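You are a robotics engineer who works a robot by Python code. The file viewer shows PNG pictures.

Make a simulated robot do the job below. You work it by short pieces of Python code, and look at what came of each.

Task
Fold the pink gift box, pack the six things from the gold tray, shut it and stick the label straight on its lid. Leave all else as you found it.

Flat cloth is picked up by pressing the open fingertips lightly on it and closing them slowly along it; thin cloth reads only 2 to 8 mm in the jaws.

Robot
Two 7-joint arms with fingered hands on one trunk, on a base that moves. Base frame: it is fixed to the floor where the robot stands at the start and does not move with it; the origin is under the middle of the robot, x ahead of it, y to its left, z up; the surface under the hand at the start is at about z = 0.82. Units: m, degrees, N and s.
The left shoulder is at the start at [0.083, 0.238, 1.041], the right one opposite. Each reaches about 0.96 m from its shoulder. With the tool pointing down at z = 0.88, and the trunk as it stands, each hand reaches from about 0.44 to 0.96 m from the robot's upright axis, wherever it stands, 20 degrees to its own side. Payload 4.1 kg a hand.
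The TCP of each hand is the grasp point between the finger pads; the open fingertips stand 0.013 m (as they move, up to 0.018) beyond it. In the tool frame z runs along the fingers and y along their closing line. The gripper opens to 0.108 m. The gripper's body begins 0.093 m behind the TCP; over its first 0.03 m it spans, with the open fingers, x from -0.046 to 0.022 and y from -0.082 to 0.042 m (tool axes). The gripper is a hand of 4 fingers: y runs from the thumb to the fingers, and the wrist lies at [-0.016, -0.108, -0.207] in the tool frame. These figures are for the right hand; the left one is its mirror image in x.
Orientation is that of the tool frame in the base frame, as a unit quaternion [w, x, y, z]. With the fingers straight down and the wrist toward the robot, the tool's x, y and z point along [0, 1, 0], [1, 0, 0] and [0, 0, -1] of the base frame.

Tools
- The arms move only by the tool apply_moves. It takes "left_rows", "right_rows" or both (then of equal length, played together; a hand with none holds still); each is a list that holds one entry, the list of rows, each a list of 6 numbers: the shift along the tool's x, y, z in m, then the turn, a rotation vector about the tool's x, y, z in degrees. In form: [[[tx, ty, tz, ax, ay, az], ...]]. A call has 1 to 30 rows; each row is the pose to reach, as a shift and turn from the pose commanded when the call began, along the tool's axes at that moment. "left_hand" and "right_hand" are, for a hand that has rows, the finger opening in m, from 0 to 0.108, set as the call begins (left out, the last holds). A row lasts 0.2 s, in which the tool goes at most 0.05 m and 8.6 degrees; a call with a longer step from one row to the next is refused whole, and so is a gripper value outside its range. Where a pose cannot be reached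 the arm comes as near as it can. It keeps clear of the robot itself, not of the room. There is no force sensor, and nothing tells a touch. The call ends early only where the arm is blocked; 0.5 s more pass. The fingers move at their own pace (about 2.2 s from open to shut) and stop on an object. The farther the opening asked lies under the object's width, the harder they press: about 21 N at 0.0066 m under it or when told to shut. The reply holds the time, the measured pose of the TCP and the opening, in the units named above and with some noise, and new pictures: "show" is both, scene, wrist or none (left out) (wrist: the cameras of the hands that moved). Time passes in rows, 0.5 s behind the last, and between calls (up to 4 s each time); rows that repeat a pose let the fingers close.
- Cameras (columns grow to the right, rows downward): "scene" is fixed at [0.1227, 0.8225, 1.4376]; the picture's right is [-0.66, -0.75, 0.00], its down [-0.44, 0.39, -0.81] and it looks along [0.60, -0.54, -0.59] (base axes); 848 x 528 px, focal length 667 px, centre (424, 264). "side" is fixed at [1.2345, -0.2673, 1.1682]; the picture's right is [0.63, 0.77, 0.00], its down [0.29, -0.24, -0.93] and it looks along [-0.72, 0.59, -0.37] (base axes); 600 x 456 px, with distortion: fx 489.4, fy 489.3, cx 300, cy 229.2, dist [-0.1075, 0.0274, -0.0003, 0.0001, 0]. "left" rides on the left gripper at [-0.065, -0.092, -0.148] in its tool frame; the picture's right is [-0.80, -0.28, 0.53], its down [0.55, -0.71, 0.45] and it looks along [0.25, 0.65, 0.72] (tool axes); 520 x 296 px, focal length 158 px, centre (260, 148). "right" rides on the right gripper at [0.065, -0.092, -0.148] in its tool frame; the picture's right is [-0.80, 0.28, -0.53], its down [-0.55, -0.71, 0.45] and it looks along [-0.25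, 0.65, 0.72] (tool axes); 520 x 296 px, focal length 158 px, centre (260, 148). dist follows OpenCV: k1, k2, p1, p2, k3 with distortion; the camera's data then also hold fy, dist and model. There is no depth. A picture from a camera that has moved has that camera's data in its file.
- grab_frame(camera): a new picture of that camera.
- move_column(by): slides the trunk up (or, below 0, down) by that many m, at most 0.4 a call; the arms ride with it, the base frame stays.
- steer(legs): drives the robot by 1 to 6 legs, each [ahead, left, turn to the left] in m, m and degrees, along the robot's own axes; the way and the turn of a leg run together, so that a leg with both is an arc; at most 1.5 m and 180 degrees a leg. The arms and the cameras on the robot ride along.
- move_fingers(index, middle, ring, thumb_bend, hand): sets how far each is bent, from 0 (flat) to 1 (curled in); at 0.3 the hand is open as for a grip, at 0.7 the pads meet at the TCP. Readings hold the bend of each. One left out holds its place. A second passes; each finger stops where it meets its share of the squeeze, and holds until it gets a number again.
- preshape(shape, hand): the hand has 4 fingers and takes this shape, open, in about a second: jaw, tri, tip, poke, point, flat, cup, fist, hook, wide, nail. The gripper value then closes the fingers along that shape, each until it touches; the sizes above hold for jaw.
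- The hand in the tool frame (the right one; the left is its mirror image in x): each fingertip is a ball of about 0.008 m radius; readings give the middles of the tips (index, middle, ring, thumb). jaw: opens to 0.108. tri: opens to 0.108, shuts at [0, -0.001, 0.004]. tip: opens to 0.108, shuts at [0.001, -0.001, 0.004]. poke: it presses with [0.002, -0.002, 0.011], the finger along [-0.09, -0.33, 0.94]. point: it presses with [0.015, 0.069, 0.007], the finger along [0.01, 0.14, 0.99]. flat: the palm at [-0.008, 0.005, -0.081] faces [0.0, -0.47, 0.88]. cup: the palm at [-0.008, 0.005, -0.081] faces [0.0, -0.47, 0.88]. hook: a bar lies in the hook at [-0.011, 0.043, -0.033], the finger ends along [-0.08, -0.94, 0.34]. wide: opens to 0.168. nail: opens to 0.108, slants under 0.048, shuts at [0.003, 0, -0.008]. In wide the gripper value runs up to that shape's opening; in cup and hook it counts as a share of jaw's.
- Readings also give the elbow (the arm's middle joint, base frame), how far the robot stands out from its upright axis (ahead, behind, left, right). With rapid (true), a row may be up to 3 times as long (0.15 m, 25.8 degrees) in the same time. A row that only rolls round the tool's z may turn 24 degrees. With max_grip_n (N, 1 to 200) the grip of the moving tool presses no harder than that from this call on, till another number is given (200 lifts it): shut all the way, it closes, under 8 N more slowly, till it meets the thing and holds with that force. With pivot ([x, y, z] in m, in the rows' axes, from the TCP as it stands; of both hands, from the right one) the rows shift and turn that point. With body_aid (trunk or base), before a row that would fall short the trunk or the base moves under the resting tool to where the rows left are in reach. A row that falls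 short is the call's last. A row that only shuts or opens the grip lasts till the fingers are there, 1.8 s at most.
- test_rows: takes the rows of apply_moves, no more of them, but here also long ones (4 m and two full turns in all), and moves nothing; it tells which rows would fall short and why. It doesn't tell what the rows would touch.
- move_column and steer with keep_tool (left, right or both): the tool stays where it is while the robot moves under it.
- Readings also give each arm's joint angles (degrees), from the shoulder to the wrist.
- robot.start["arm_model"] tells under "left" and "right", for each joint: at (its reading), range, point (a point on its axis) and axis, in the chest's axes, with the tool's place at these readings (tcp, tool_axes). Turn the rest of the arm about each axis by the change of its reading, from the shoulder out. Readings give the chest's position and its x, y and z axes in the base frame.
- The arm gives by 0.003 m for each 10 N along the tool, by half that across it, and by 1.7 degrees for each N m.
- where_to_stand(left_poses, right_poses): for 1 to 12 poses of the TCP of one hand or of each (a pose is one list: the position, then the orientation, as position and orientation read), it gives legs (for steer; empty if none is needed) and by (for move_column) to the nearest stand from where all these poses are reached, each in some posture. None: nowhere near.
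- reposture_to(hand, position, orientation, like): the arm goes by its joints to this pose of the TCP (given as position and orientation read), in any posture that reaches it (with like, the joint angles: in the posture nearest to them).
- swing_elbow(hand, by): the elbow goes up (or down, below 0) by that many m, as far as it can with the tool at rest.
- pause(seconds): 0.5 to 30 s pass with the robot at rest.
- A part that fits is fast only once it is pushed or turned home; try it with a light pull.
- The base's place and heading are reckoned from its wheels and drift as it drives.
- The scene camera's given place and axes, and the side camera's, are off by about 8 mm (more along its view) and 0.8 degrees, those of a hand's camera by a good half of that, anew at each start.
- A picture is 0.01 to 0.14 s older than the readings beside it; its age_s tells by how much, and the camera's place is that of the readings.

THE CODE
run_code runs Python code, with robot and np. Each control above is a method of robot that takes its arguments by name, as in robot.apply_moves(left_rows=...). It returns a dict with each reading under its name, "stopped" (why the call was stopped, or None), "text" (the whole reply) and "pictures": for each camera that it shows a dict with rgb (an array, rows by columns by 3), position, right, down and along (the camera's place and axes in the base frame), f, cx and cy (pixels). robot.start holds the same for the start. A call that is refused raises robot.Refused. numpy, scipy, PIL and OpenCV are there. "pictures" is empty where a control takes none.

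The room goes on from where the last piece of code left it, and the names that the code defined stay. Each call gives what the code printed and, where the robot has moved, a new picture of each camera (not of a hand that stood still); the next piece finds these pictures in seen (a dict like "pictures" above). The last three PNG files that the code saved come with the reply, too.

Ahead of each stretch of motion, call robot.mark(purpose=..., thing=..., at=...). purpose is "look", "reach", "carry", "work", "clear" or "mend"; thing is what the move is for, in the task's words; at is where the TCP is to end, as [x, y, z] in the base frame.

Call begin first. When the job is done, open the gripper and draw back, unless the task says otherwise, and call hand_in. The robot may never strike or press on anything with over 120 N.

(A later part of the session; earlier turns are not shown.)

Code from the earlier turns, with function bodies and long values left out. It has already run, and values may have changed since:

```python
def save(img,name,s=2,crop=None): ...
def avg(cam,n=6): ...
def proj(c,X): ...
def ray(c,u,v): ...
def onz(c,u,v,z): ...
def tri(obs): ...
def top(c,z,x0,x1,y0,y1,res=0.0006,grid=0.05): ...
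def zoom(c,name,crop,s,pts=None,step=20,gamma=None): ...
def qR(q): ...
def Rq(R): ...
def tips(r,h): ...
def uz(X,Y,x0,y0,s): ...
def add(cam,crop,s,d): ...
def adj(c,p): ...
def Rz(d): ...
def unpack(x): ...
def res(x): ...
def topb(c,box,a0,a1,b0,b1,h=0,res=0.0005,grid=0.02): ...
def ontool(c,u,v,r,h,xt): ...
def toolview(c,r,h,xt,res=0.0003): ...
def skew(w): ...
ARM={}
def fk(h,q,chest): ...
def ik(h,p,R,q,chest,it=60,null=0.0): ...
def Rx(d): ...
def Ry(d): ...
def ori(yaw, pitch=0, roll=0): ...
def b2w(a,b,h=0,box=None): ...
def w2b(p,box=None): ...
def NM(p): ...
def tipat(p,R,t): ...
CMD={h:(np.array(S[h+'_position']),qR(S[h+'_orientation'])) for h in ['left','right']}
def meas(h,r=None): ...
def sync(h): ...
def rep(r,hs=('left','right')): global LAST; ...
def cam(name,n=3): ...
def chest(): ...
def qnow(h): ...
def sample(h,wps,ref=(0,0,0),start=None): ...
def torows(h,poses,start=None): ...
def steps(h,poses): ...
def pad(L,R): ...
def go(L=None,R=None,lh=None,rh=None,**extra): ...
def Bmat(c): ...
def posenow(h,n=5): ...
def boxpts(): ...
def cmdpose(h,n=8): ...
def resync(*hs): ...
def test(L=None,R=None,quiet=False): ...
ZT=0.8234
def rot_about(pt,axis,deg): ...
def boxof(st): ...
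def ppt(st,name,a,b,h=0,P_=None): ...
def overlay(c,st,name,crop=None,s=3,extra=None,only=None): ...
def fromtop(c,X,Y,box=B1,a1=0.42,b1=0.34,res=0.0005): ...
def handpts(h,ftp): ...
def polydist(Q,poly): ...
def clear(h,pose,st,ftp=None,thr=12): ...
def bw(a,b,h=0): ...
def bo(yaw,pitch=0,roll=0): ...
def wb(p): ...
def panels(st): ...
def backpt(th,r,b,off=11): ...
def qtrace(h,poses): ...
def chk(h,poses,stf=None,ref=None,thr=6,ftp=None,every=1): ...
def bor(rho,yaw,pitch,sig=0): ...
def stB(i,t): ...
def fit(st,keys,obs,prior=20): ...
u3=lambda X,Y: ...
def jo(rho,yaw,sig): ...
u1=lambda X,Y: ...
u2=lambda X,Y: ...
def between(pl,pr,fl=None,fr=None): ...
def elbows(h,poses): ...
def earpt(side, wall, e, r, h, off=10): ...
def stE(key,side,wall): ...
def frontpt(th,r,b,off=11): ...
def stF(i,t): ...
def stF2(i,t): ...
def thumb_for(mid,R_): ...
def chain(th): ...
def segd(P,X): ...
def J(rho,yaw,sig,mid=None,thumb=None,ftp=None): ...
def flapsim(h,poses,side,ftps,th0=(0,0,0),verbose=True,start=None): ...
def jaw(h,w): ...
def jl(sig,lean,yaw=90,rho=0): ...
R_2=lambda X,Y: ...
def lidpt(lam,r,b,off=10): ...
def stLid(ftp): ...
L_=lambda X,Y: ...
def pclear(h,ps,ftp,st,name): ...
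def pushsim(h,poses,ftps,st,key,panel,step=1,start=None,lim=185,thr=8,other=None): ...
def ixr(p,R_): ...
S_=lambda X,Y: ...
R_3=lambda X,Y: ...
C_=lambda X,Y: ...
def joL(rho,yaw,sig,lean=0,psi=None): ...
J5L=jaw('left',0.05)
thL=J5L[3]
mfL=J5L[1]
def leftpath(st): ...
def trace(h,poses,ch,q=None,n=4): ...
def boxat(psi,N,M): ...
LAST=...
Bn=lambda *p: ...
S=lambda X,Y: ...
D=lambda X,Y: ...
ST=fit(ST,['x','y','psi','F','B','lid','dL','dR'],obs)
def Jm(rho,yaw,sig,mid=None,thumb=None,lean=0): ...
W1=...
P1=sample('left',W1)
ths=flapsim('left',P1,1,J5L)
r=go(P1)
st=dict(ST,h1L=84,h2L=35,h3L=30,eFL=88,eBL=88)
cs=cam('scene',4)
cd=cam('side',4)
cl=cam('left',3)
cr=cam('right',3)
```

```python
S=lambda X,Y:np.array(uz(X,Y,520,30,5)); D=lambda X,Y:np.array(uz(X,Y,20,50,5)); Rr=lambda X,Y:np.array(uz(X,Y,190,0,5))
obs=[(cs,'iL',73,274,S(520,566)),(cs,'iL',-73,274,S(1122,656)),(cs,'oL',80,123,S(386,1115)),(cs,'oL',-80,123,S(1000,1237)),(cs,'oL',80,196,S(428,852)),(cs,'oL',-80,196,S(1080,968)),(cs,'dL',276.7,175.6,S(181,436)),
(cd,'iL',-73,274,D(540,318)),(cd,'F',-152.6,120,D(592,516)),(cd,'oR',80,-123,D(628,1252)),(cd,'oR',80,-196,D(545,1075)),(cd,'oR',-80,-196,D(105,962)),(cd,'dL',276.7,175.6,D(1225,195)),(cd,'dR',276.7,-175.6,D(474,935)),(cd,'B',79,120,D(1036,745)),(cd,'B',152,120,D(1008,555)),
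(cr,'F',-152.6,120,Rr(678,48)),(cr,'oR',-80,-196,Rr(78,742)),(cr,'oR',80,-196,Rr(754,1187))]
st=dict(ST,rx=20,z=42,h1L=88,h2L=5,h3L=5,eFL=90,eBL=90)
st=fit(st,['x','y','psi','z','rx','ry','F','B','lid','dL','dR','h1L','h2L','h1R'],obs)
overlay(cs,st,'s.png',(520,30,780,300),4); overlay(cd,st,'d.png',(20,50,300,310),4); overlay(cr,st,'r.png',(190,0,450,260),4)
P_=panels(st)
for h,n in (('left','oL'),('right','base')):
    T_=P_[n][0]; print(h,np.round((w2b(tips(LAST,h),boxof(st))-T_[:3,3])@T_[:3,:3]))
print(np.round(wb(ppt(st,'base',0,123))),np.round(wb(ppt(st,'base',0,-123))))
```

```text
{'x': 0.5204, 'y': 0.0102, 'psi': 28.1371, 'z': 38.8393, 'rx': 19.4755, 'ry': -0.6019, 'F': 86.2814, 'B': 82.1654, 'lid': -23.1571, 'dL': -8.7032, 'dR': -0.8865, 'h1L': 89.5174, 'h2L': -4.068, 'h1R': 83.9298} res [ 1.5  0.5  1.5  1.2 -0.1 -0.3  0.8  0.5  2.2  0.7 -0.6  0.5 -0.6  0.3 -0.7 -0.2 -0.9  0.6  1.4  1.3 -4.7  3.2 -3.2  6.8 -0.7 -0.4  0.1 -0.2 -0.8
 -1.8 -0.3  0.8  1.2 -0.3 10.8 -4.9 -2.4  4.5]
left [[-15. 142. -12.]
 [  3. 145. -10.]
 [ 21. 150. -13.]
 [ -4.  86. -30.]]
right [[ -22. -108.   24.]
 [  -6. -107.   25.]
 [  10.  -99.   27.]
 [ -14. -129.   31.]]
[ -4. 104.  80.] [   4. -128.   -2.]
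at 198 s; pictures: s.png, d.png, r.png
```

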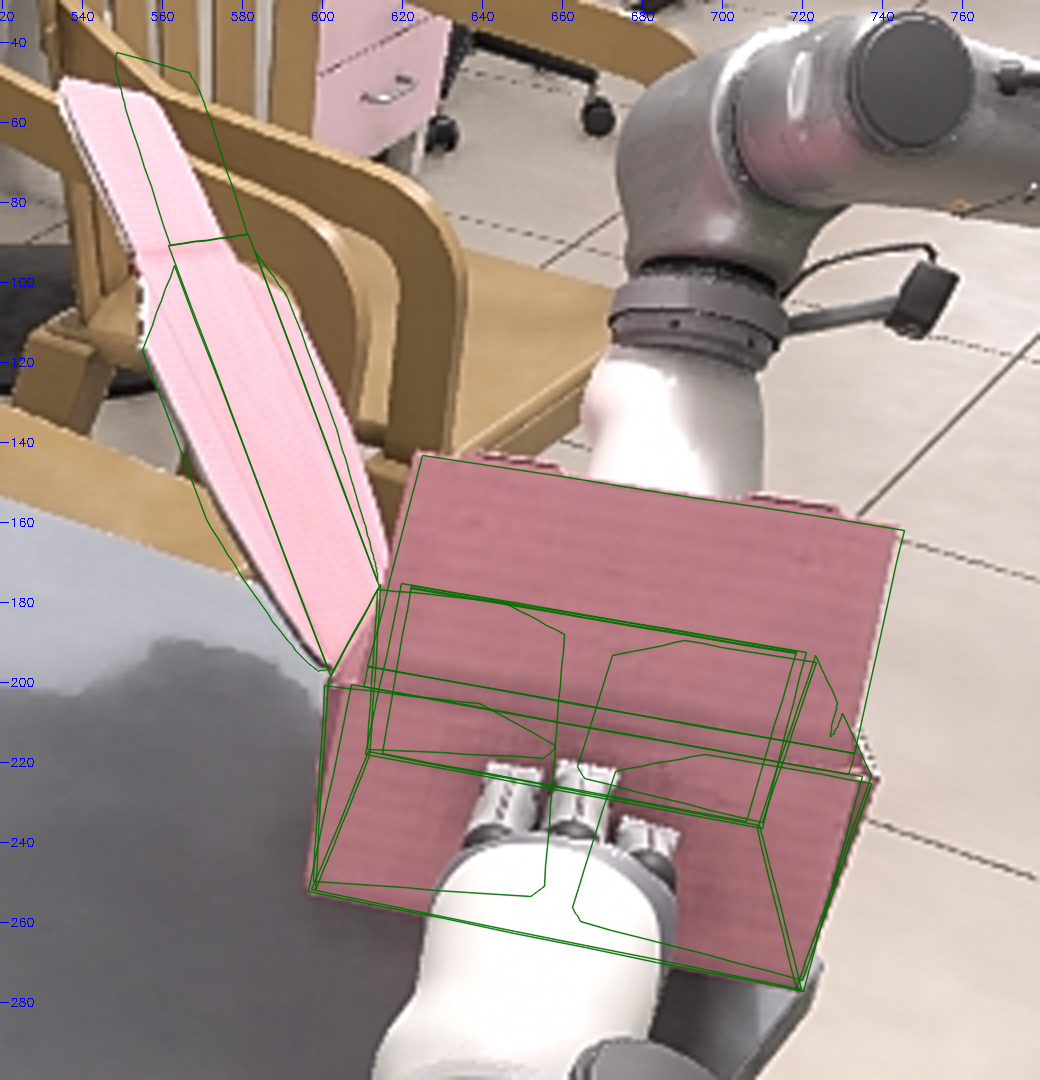

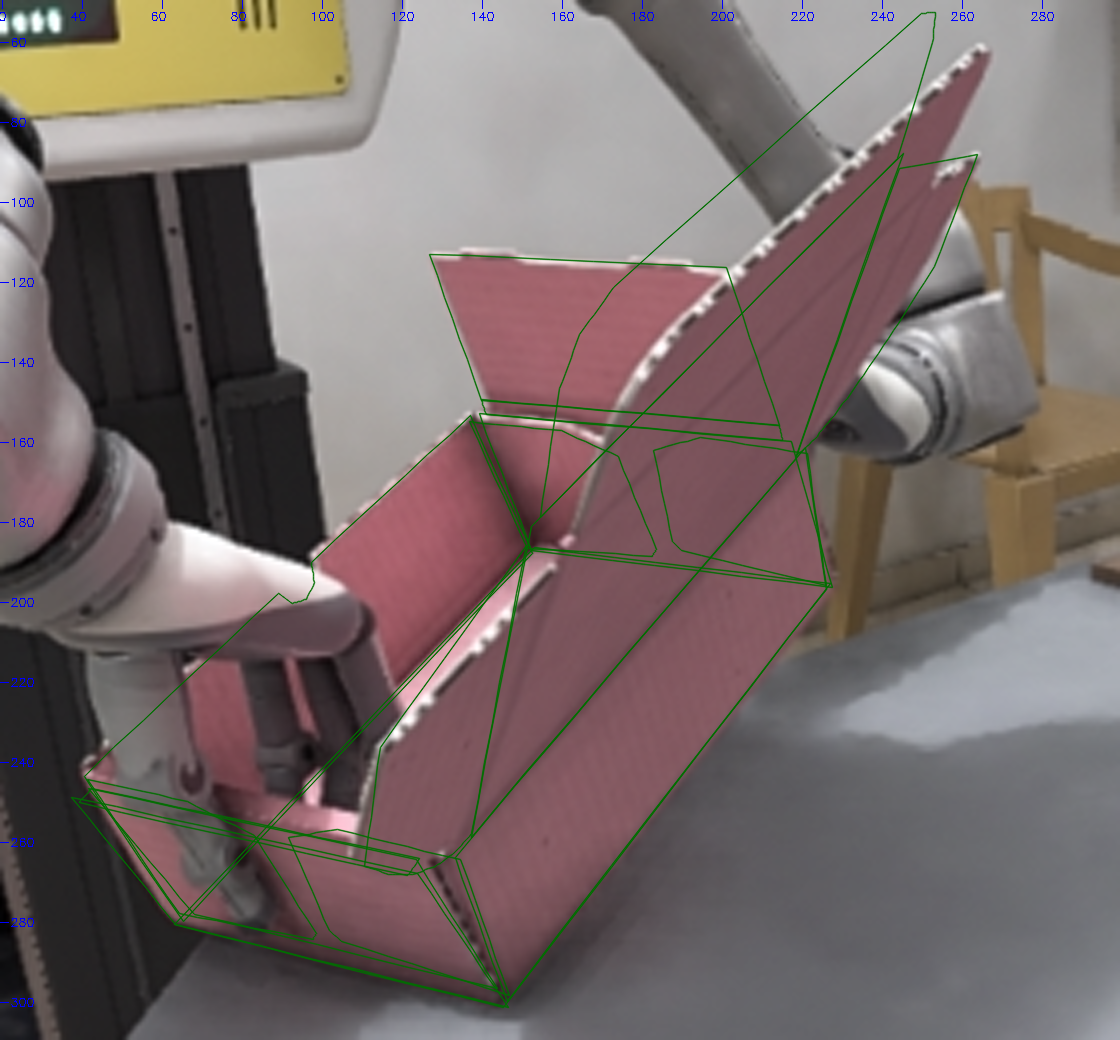

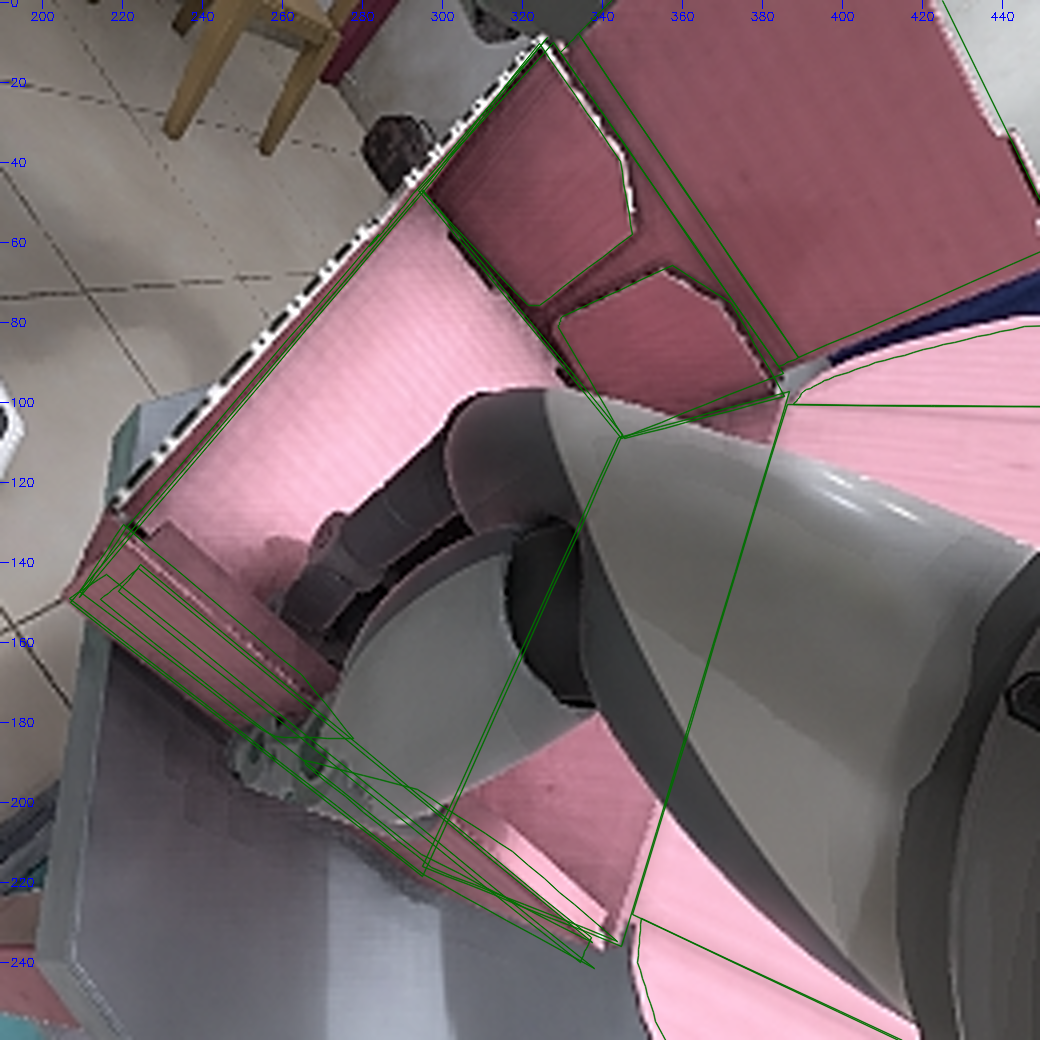

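```python
print(ARM['right']['lim'].round().tolist())
st_t=dict(st,lid=-31,dL=3,dR=5,h1R=90)
stf=dict(ST,x=ST['x']+0.002,y=ST['y']-0.001,psi=27.3,h1L=80,h2L=3,h3L=3,eFL=85,eBL=85)
JO=jaw('right',0.108)
p0,R0=CMD['right']
for sig,lean,tb in [(90,6,-134),(95,6,-134),(95,6,-140),(98,6,-140),(95,3,-145),(100,6,-134)]:
    R_=Rz(27.3-ST['psi'])@jl(sig,lean,yaw=91)
    t=JO@R_.T*1000; p=b2w(-14,tb,0,boxof(stf))-R_@JO[3]; p[2]=ZT+0.008-(JO[:3]@R_.T)[:,2].min()
    print(sig,lean,tb,np.round(w2b(p+JO@R_.T,boxof(stf))).astype(int).tolist(),clear('right',(p,R_),stf,JO,10),np.round(qtrace('right',[(p,R_)])[0]))
```

```text
[[-66.0, 170.0], [-23.0, 147.0], [-147.0, 147.0], [2.0, 144.0], [-164.0, 164.0], [-115.0, 115.0], [-172.0, 172.0]]
90 6 -134 [[-31, -11, 8], [-13, -11, 10], [4, -11, 16], [-14, -134, 11]] index/table 3, middle/table 5, thumb/table 6, index/base 0, middle/base 1, ring/base 8, thumb/base 7, thumb/eFR -12, thumb/oR -11, thumb/sR -10, thumb/iR -12 [ 40.  33. -46. 104.  81. -79. -60.   0.]
95 6 -134 [[-30, -12, 8], [-12, -12, 10], [6, -11, 16], [-14, -134, 22]] index/table 3, middle/table 5, index/base 0, middle/base 1, ring/base 8, thumb/eFR -11, thumb/oR -11, thumb/sR -8, thumb/iR -12 [ 41.  33. -48. 107.  77. -80. -55.   0.]
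95 6 -140 [[-30, -18, 8], [-12, -18, 10], [6, -17, 16], [-14, -140, 22]] index/table 3, middle/table 5, index/base 0, middle/base 1, ring/base 8, thumb/eFR -9, thumb/oR -11, thumb/sR -9, thumb/iR -8 [ 41.  34. -48. 107.  78. -80. -56.   0.]
98 6 -140 [[-30, -19, 8], [-11, -18, 10], [6, -17, 16], [-14, -140, 28]] index/table 3, middle/table 5, index/base 0, middle/base 1, ring/base 8, thumb/eFR -8, thumb/oR -11, thumb/sR -11, thumb/iR -8 [ 42.  34. -49. 108.  75. -81. -53.   0.]
95 3 -145 [[-31, -23, 8], [-12, -23, 9], [5, -22, 14], [-14, -145, 21]] index/table 3, middle/table 4, ring/table 9, index/base 0, middle/base 0, ring/base 6, thumb/eFR -5, thumb/oR -9, thumb/sR -9, thumb/iR -5 [ 42.  33. -48. 104.  80. -82. -56.   0.]
100 6 -134 [[-29, -13, 8], [-11, -13, 10], [7, -12, 16], [-14, -134, 33]] index/table 3, middle/table 5, index/base 0, middle/base 1, ring/base 8, thumb/eFR -10, thumb/oR -9, thumb/sR -7, thumb/iR -11 [ 43.  33. -51. 109.  73. -82. -51.   0.]
at 198 s; pictures: none, as the robot has not moved
```

```python
Pb=sample('left',[(*Jm(0,87,30,mid=(-8,158,100)),6)])
assert test(Pb,None,True)
robot.mark(purpose='mend',thing='pink gift box',at=[round(float(v),3) for v in Pb[-1][0]])
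r=go(Pb)
r=robot.move_fingers(index=0.17,middle=0.17,ring=0.17,hand='right'); rep(r)
print(r['right_fingertips']); print(np.round(wb(tips(r,'right'))))
cs=cam('scene',4); cd=cam('side',4); cr=cam('right',3)
st=dict(stf,h1L=75)
overlay(cs,st,'s.png',(520,100,780,370),4); overlay(cd,st,'d.png',(20,70,320,330),4); zoom(cr,'r.png',(190,0,450,260),4)
```

```text
t 199.3 stopped None chest [0.003, 0.0013, 1.2484]
  left p [0.4194 0.1726 0.8965] err mm [-0.1  0.9 -0.6] deg [-0.1  0.2 -0.2] w 0.0511 jaw [0.51, 0.52, 0.51, 0.5] q [-17.4, 34.4, -1.6, 123.2, 123.6, -45.9, -82.6] elb [-0.0153, 0.4512, 0.9416]
t 200.6 stopped None chest [0.003, 0.0013, 1.2484]
  left p [0.4192 0.1725 0.8964] err mm [-0.3  0.8 -0.7] deg [-0.1  0.2 -0.2] w 0.0498 jaw [0.51, 0.51, 0.51, 0.5] q [-17.4, 34.4, -1.6, 123.2, 123.6, -46.0, -82.6] elb [-0.0153, 0.4512, 0.9416]
  right p [ 0.5578 -0.0951  0.852 ] err mm [-0.6 -0.4  0.5] deg [0.  0.2 0. ] w 0.0479 fingers [0.37, 0.38, 0.34, 0.68] q [42.1, 36.2, -42.8, 100.5, 88.2, -83.2, -68.1] elb [0.3509, -0.4141, 1.04]
[[0.0049, 0.0527, 0.0052], [-0.0113, 0.0489, 0.009], [-0.0291, 0.0563, 0.0026], [0.0011, -0.0113, 0.0032]]
[[ -23.  -71.   23.]
 [  -6.  -73.   21.]
 [  10.  -64.   29.]
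 [ -13. -134.   25.]]
at 201 s; pictures: scene, right, left, side, s.png, d.png, r.png
```

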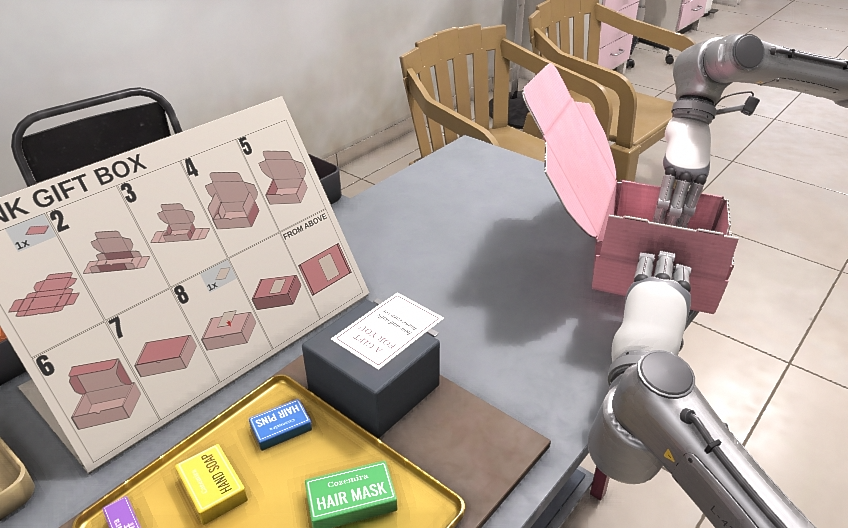

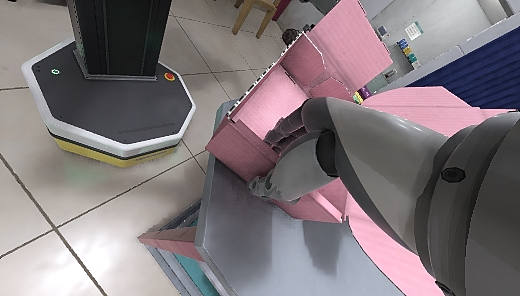

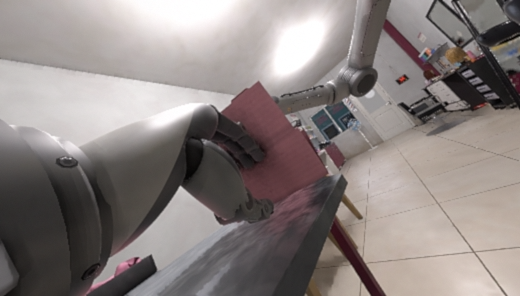

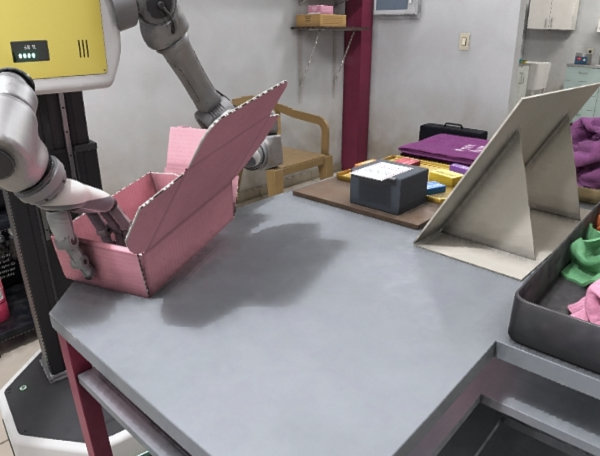

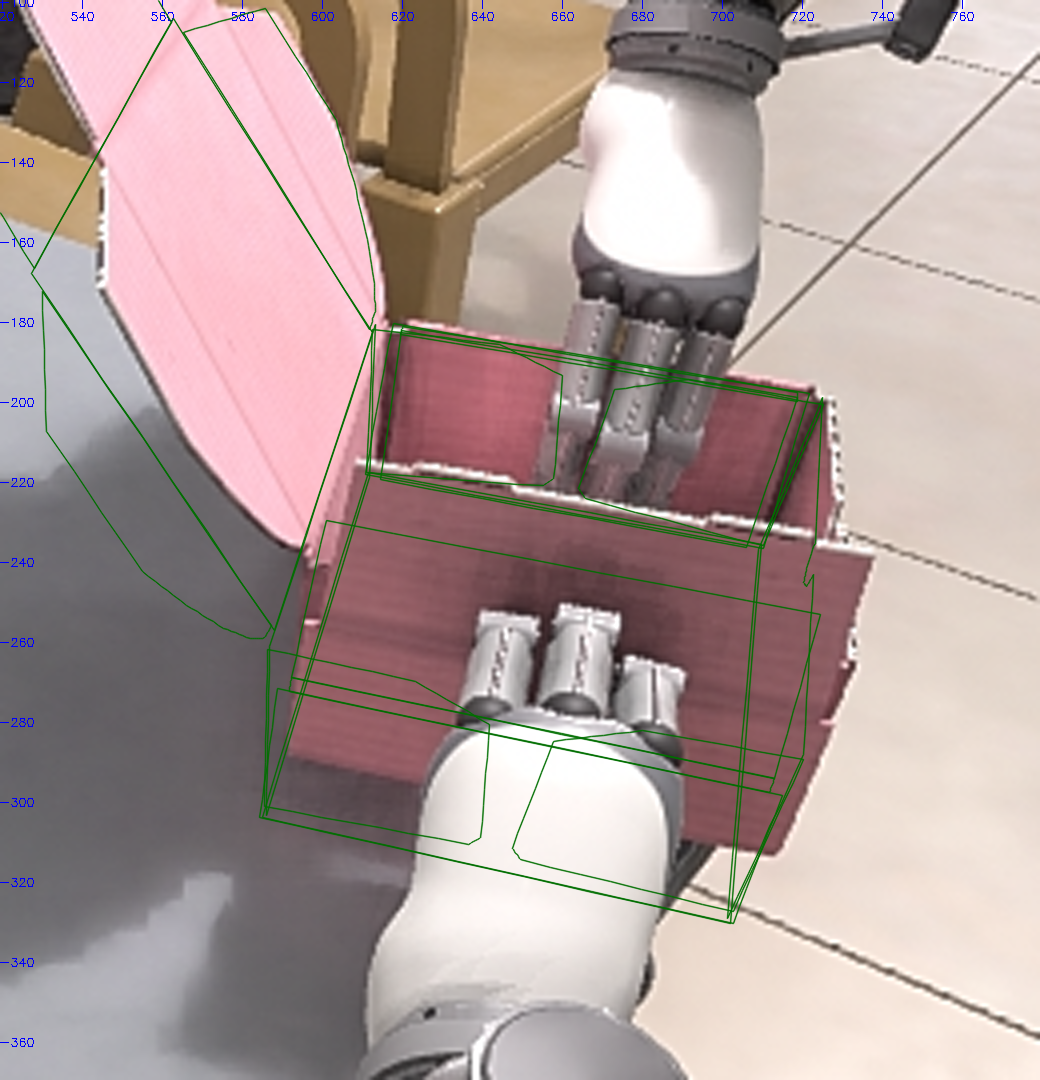

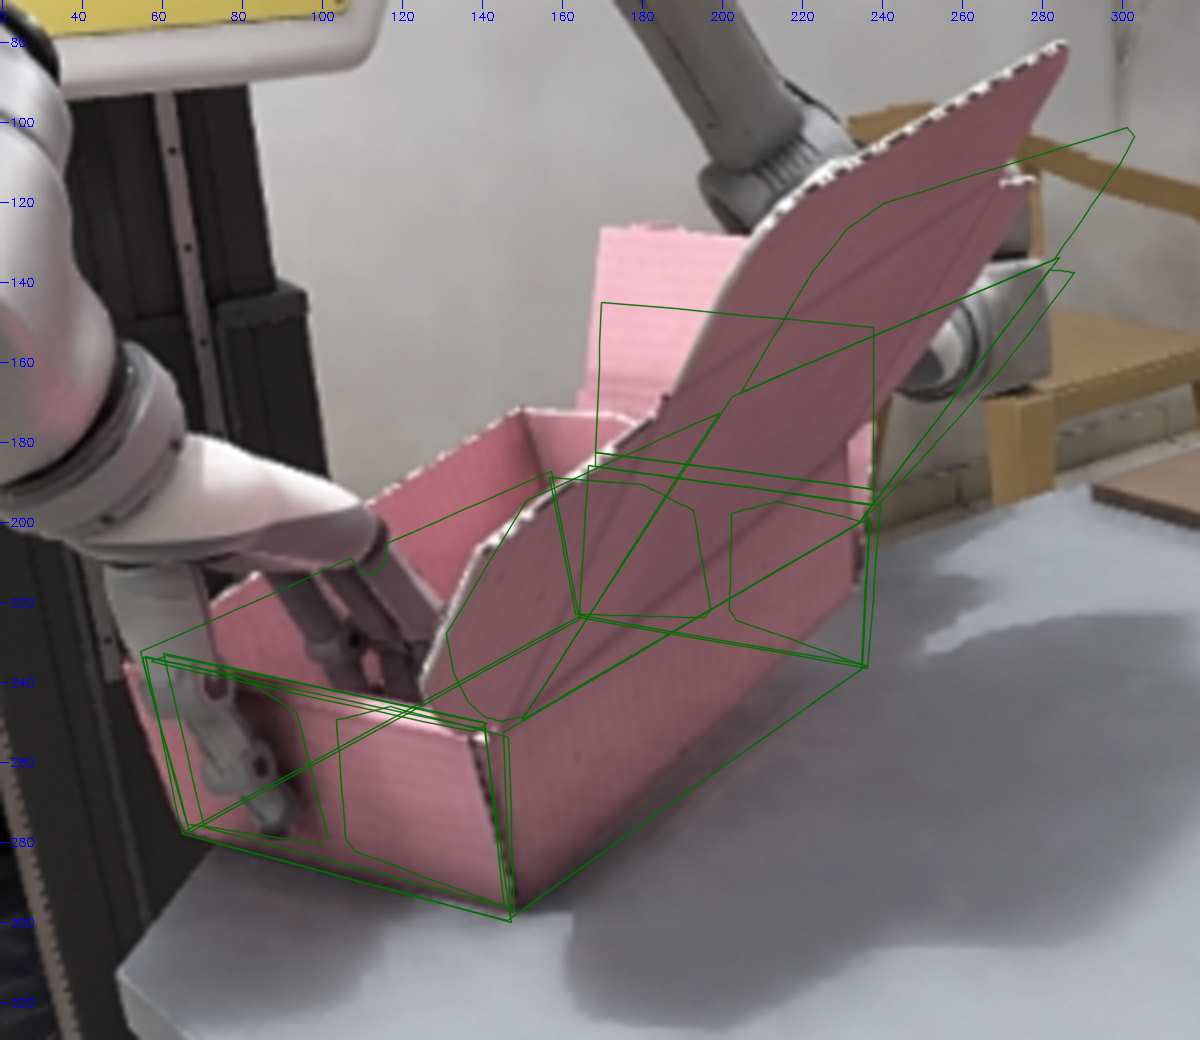

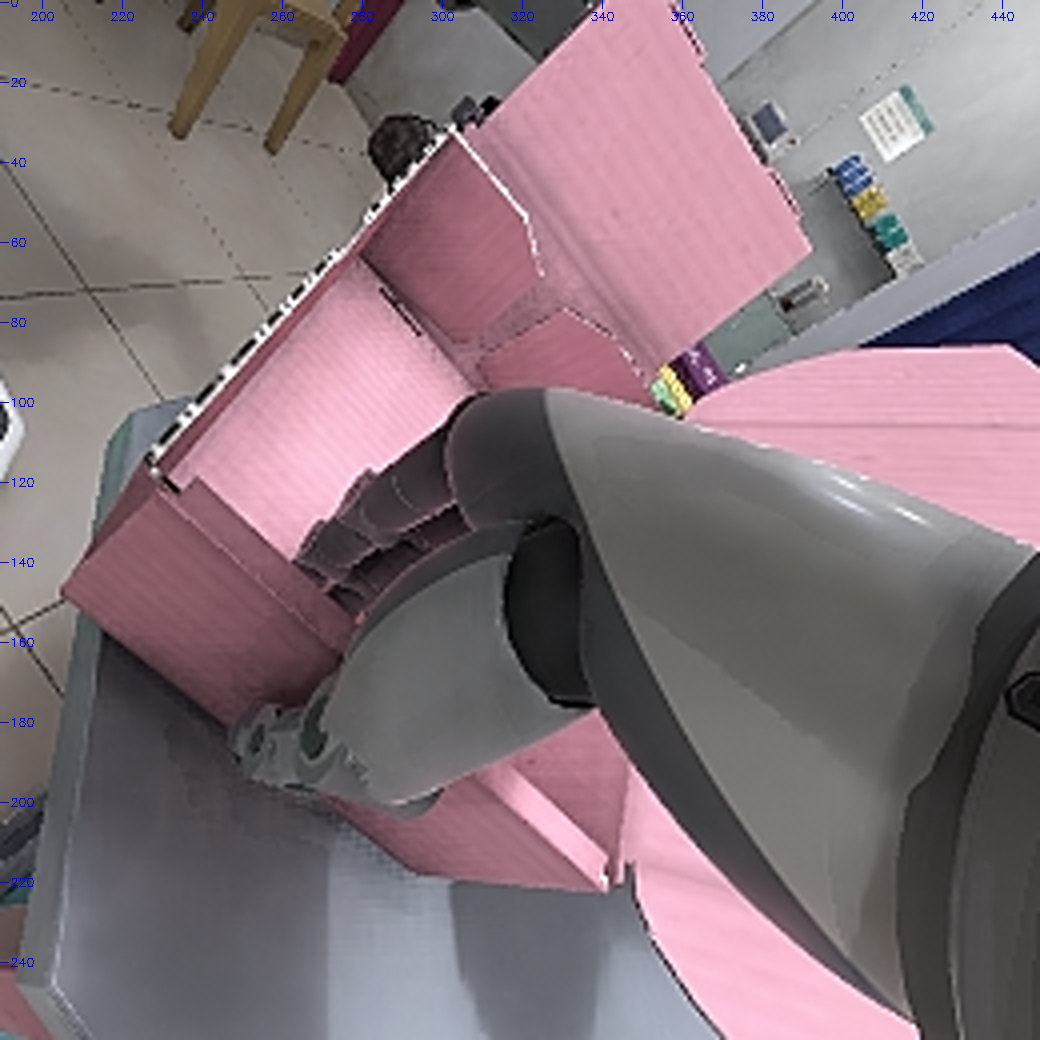

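```python
g=robot.grab_frame(camera='right'); print(g.keys()); print(g['text'][:1500])
```

```text
dict_keys(['stopped', 'text', 'taken', 'pictures'])
taken
at 201 s; pictures: none, as the robot has not moved
```

```python
p0,R0=CMD['right']; th=np.array([0.0011,-0.0105,0.003]); t0=p0+R0@th
R1=Rz(27.3)@Rx(-6)@Rz(-27.3)@R0
print(np.round(wb(t0-np.array([0,0,0.010])+(np.array(LAST['right_fingertips'])-th)@R1.T)))
Pr=sample('right',[(t0-np.array([0,0,0.010]),R1,4)],ref=th)
print(clear('right',Pr[-1],stf,LAST['right_fingertips'],8))
assert test(None,Pr,True)
robot.mark(purpose='mend',thing='pink gift box',at=[round(float(v),3) for v in Pr[-1][0]])
r=go(None,Pr); print(r['right_fingertips']); print(np.round(wb(tips(r,'right'))))
cs=cam('scene',4); cd=cam('side',4); cr=cam('right',3)
overlay(cs,st,'s.png',(520,100,780,370),4); overlay(cd,st,'d.png',(20,70,320,330),4); zoom(cr,'r.png',(190,0,450,260),4)
```

```text
[[ -22.  -72.    6.]
 [  -5.  -74.    4.]
 [  11.  -64.   11.]
 [ -12. -134.   15.]]
index/table 1, middle/table -1, ring/table 6, index/base -3, middle/base -5, ring/base 3, thumb/eFR 3, thumb/oR 0, thumb/iR 7
t 201.9 stopped None chest [0.003, 0.0014, 1.2484]
  right p [ 0.5575 -0.0939  0.841 ] err mm [-0.8  0.6  0.7] deg [ 0.2  0.1 -0. ] w 0.0782 fingers [0.18, 0.14, 0.17, 0.68] q [42.8, 35.7, -46.3, 102.3, 82.2, -83.2, -64.8] elb [0.3547, -0.4095, 1.0376]
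[[0.0059, 0.0834, -0.0079], [-0.0134, 0.092, -0.0066], [-0.0296, 0.083, -0.0087], [0.001, -0.0093, 0.0014]]
[[ -28.  -39.   16.]
 [ -10.  -29.   16.]
 [   7.  -35.   21.]
 [ -13. -131.   17.]]
at 202 s; pictures: scene, right, side, s.png, d.png, r.png
```

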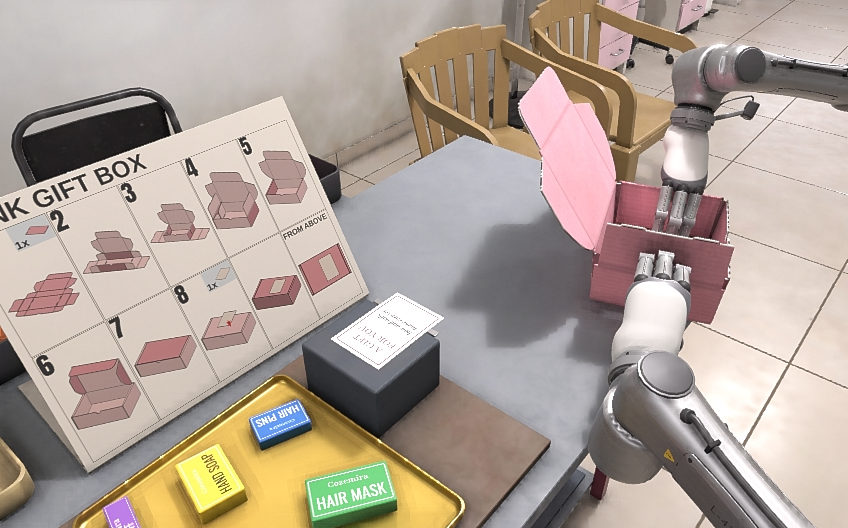

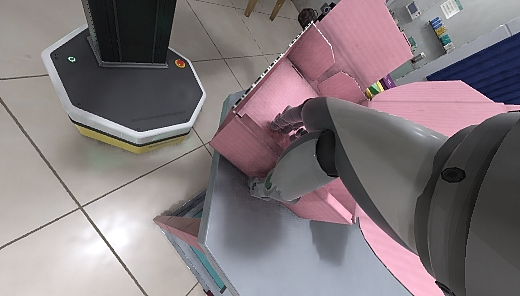

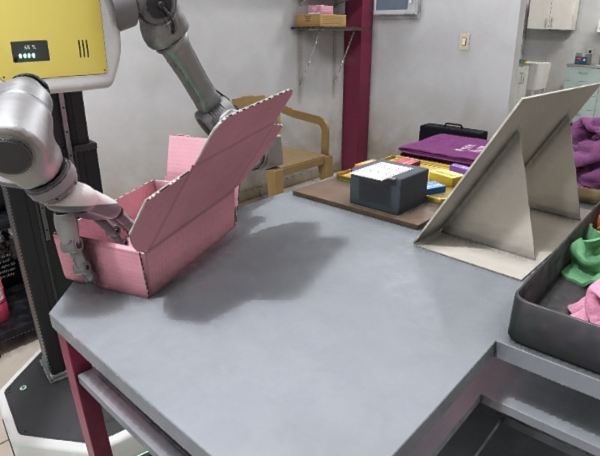

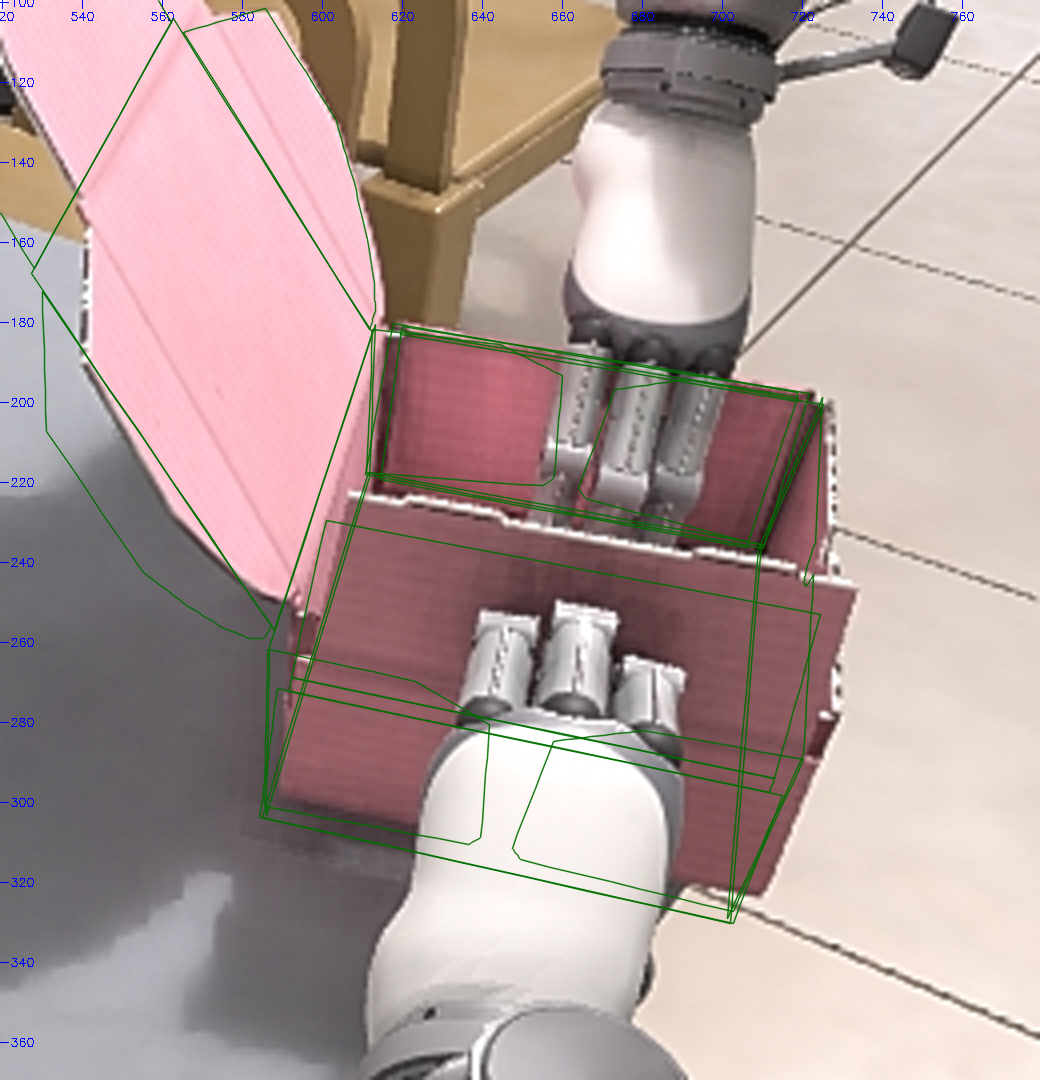

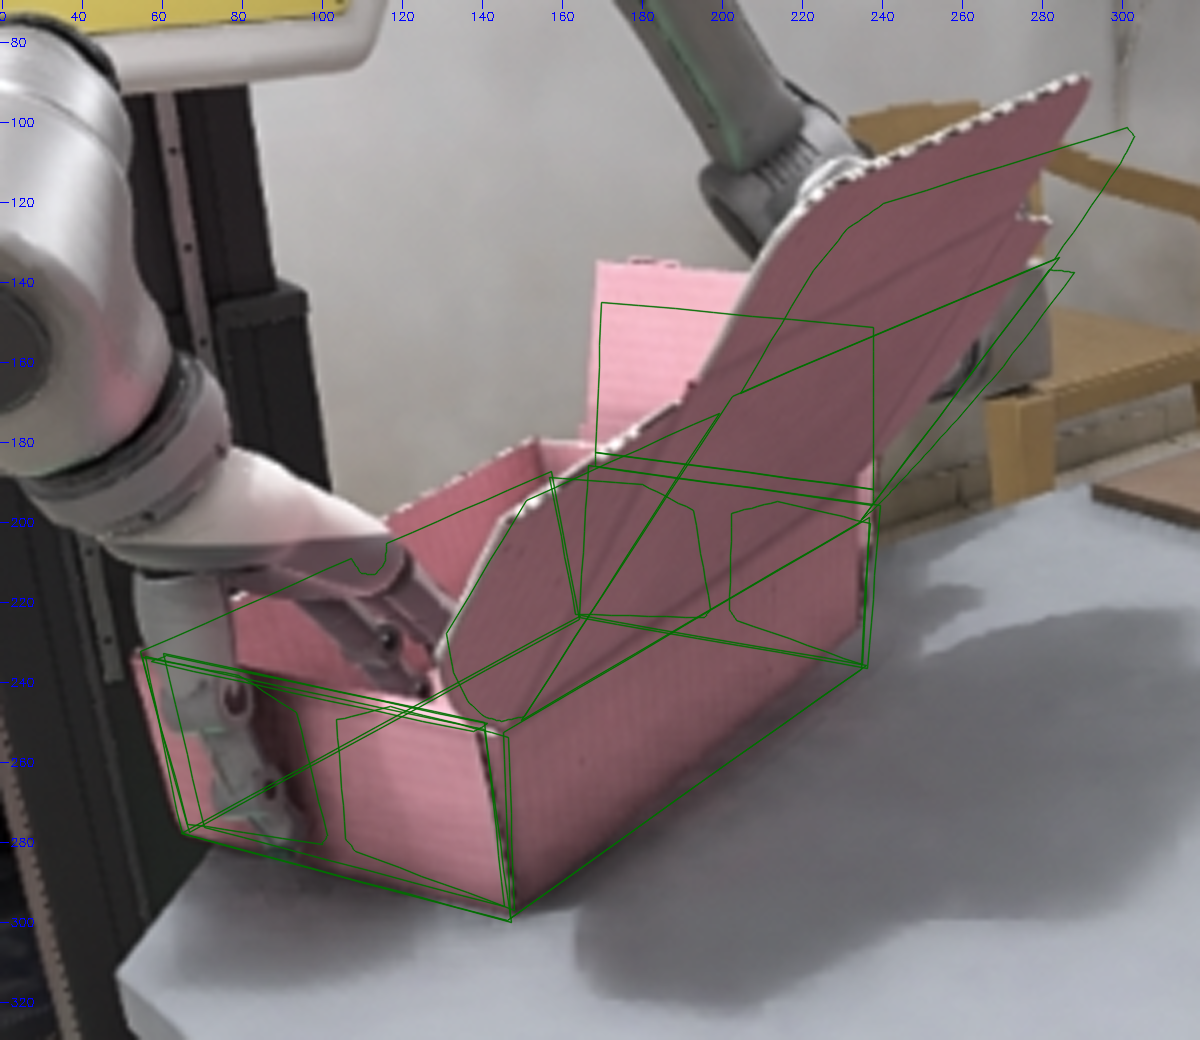

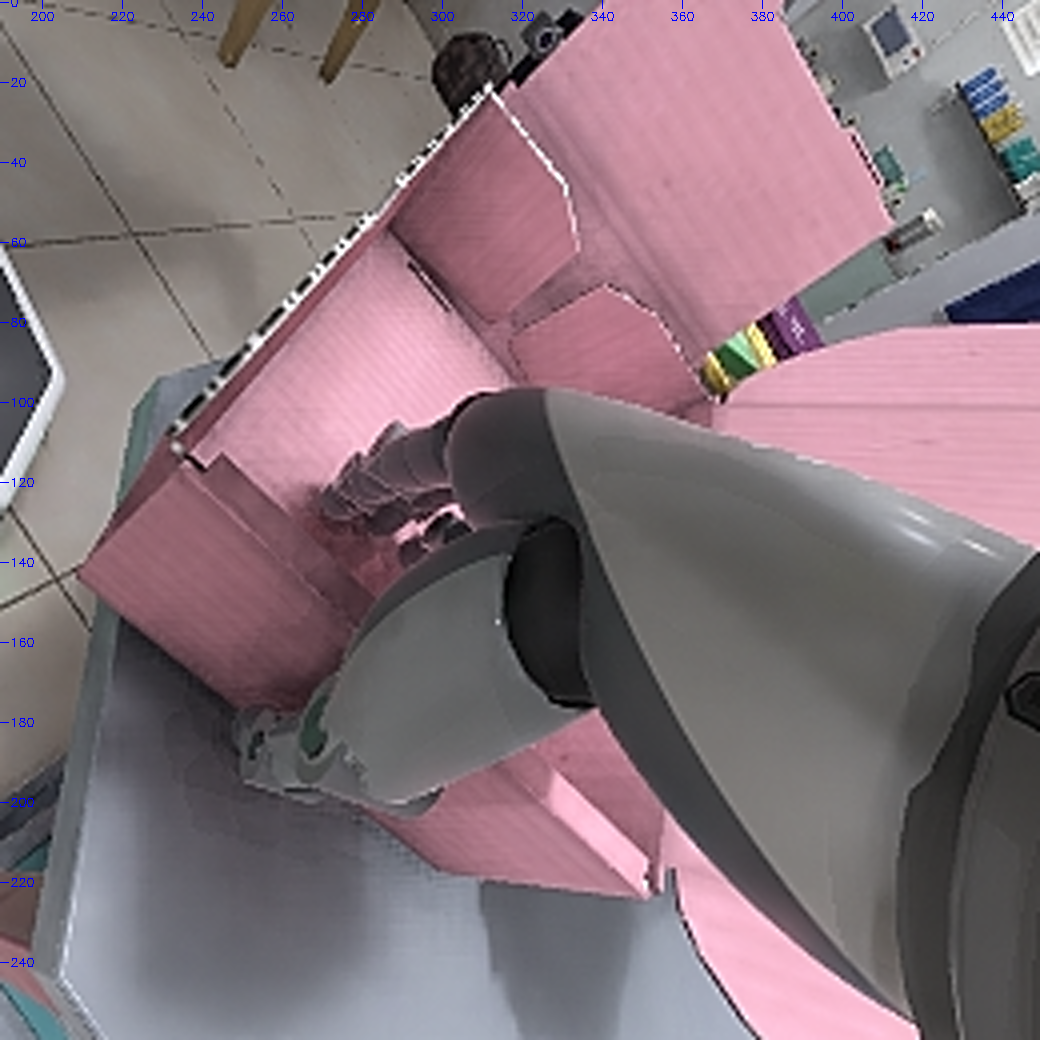

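```python
p0,R0=CMD['right']; t0=p0+R0@th
R1=Rz(27.3)@Rx(-5.5)@Ry(2.5)@Rz(-27.3)@R0; t1=t0+Rz(27.3)@np.array([0,-0.001,-0.006])
print(np.round(wb(t1+(np.array(LAST['right_fingertips'])-th)@R1.T)))
Pr=sample('right',[(t1,R1,4)],ref=th)
print(clear('right',Pr[-1],stf,LAST['right_fingertips'],14))
assert test(None,Pr,True)
robot.mark(purpose='mend',thing='pink gift box',at=[round(float(v),3) for v in Pr[-1][0]])
r=go(None,Pr); print(r['right_fingertips']); print(np.round(wb(tips(r,'right'))))
cs=cam('scene',4); cd=cam('side',4); cr=cam('right',3)
overlay(cs,st,'s.png',(520,100,780,370),5); overlay(cd,st,'d.png',(20,70,320,330),4); overlay(cr,st,'r.png',(190,0,450,260),4)
```

```text
[[ -28.  -41.    1.]
 [ -10.  -31.   -1.]
 [   7.  -37.    3.]
 [ -12. -133.   10.]]
index/table -4, middle/table -6, ring/table -2, thumb/table 5, index/base -7, middle/base -9, ring/base -5, thumb/base 4, thumb/eFR 1, thumb/oR -2, thumb/sR 4, thumb/iR 5
t 203.2 stopped None chest [0.0024, -0.0002, 1.2475]
  right p [ 0.559  -0.0936  0.8402] err mm [0.3 1.6 6.9] deg [ 2.3  0.8 -0.1] w 0.0789 fingers [0.18, 0.17, 0.17, 0.37] q [44.7, 34.7, -48.4, 101.1, 80.7, -85.2, -62.5] elb [0.3598, -0.4024, 1.0411]
[[0.0068, 0.0816, -0.0079], [-0.0133, 0.0865, -0.0025], [-0.0296, 0.083, -0.0087], [0.0009, -0.0112, 0.0018]]
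[[ -27.  -42.   12.]
 [  -8.  -35.    7.]
 [   8.  -36.   14.]
 [ -11. -134.   17.]]
at 203 s; pictures: scene, right, side, s.png, d.png, r.png
```

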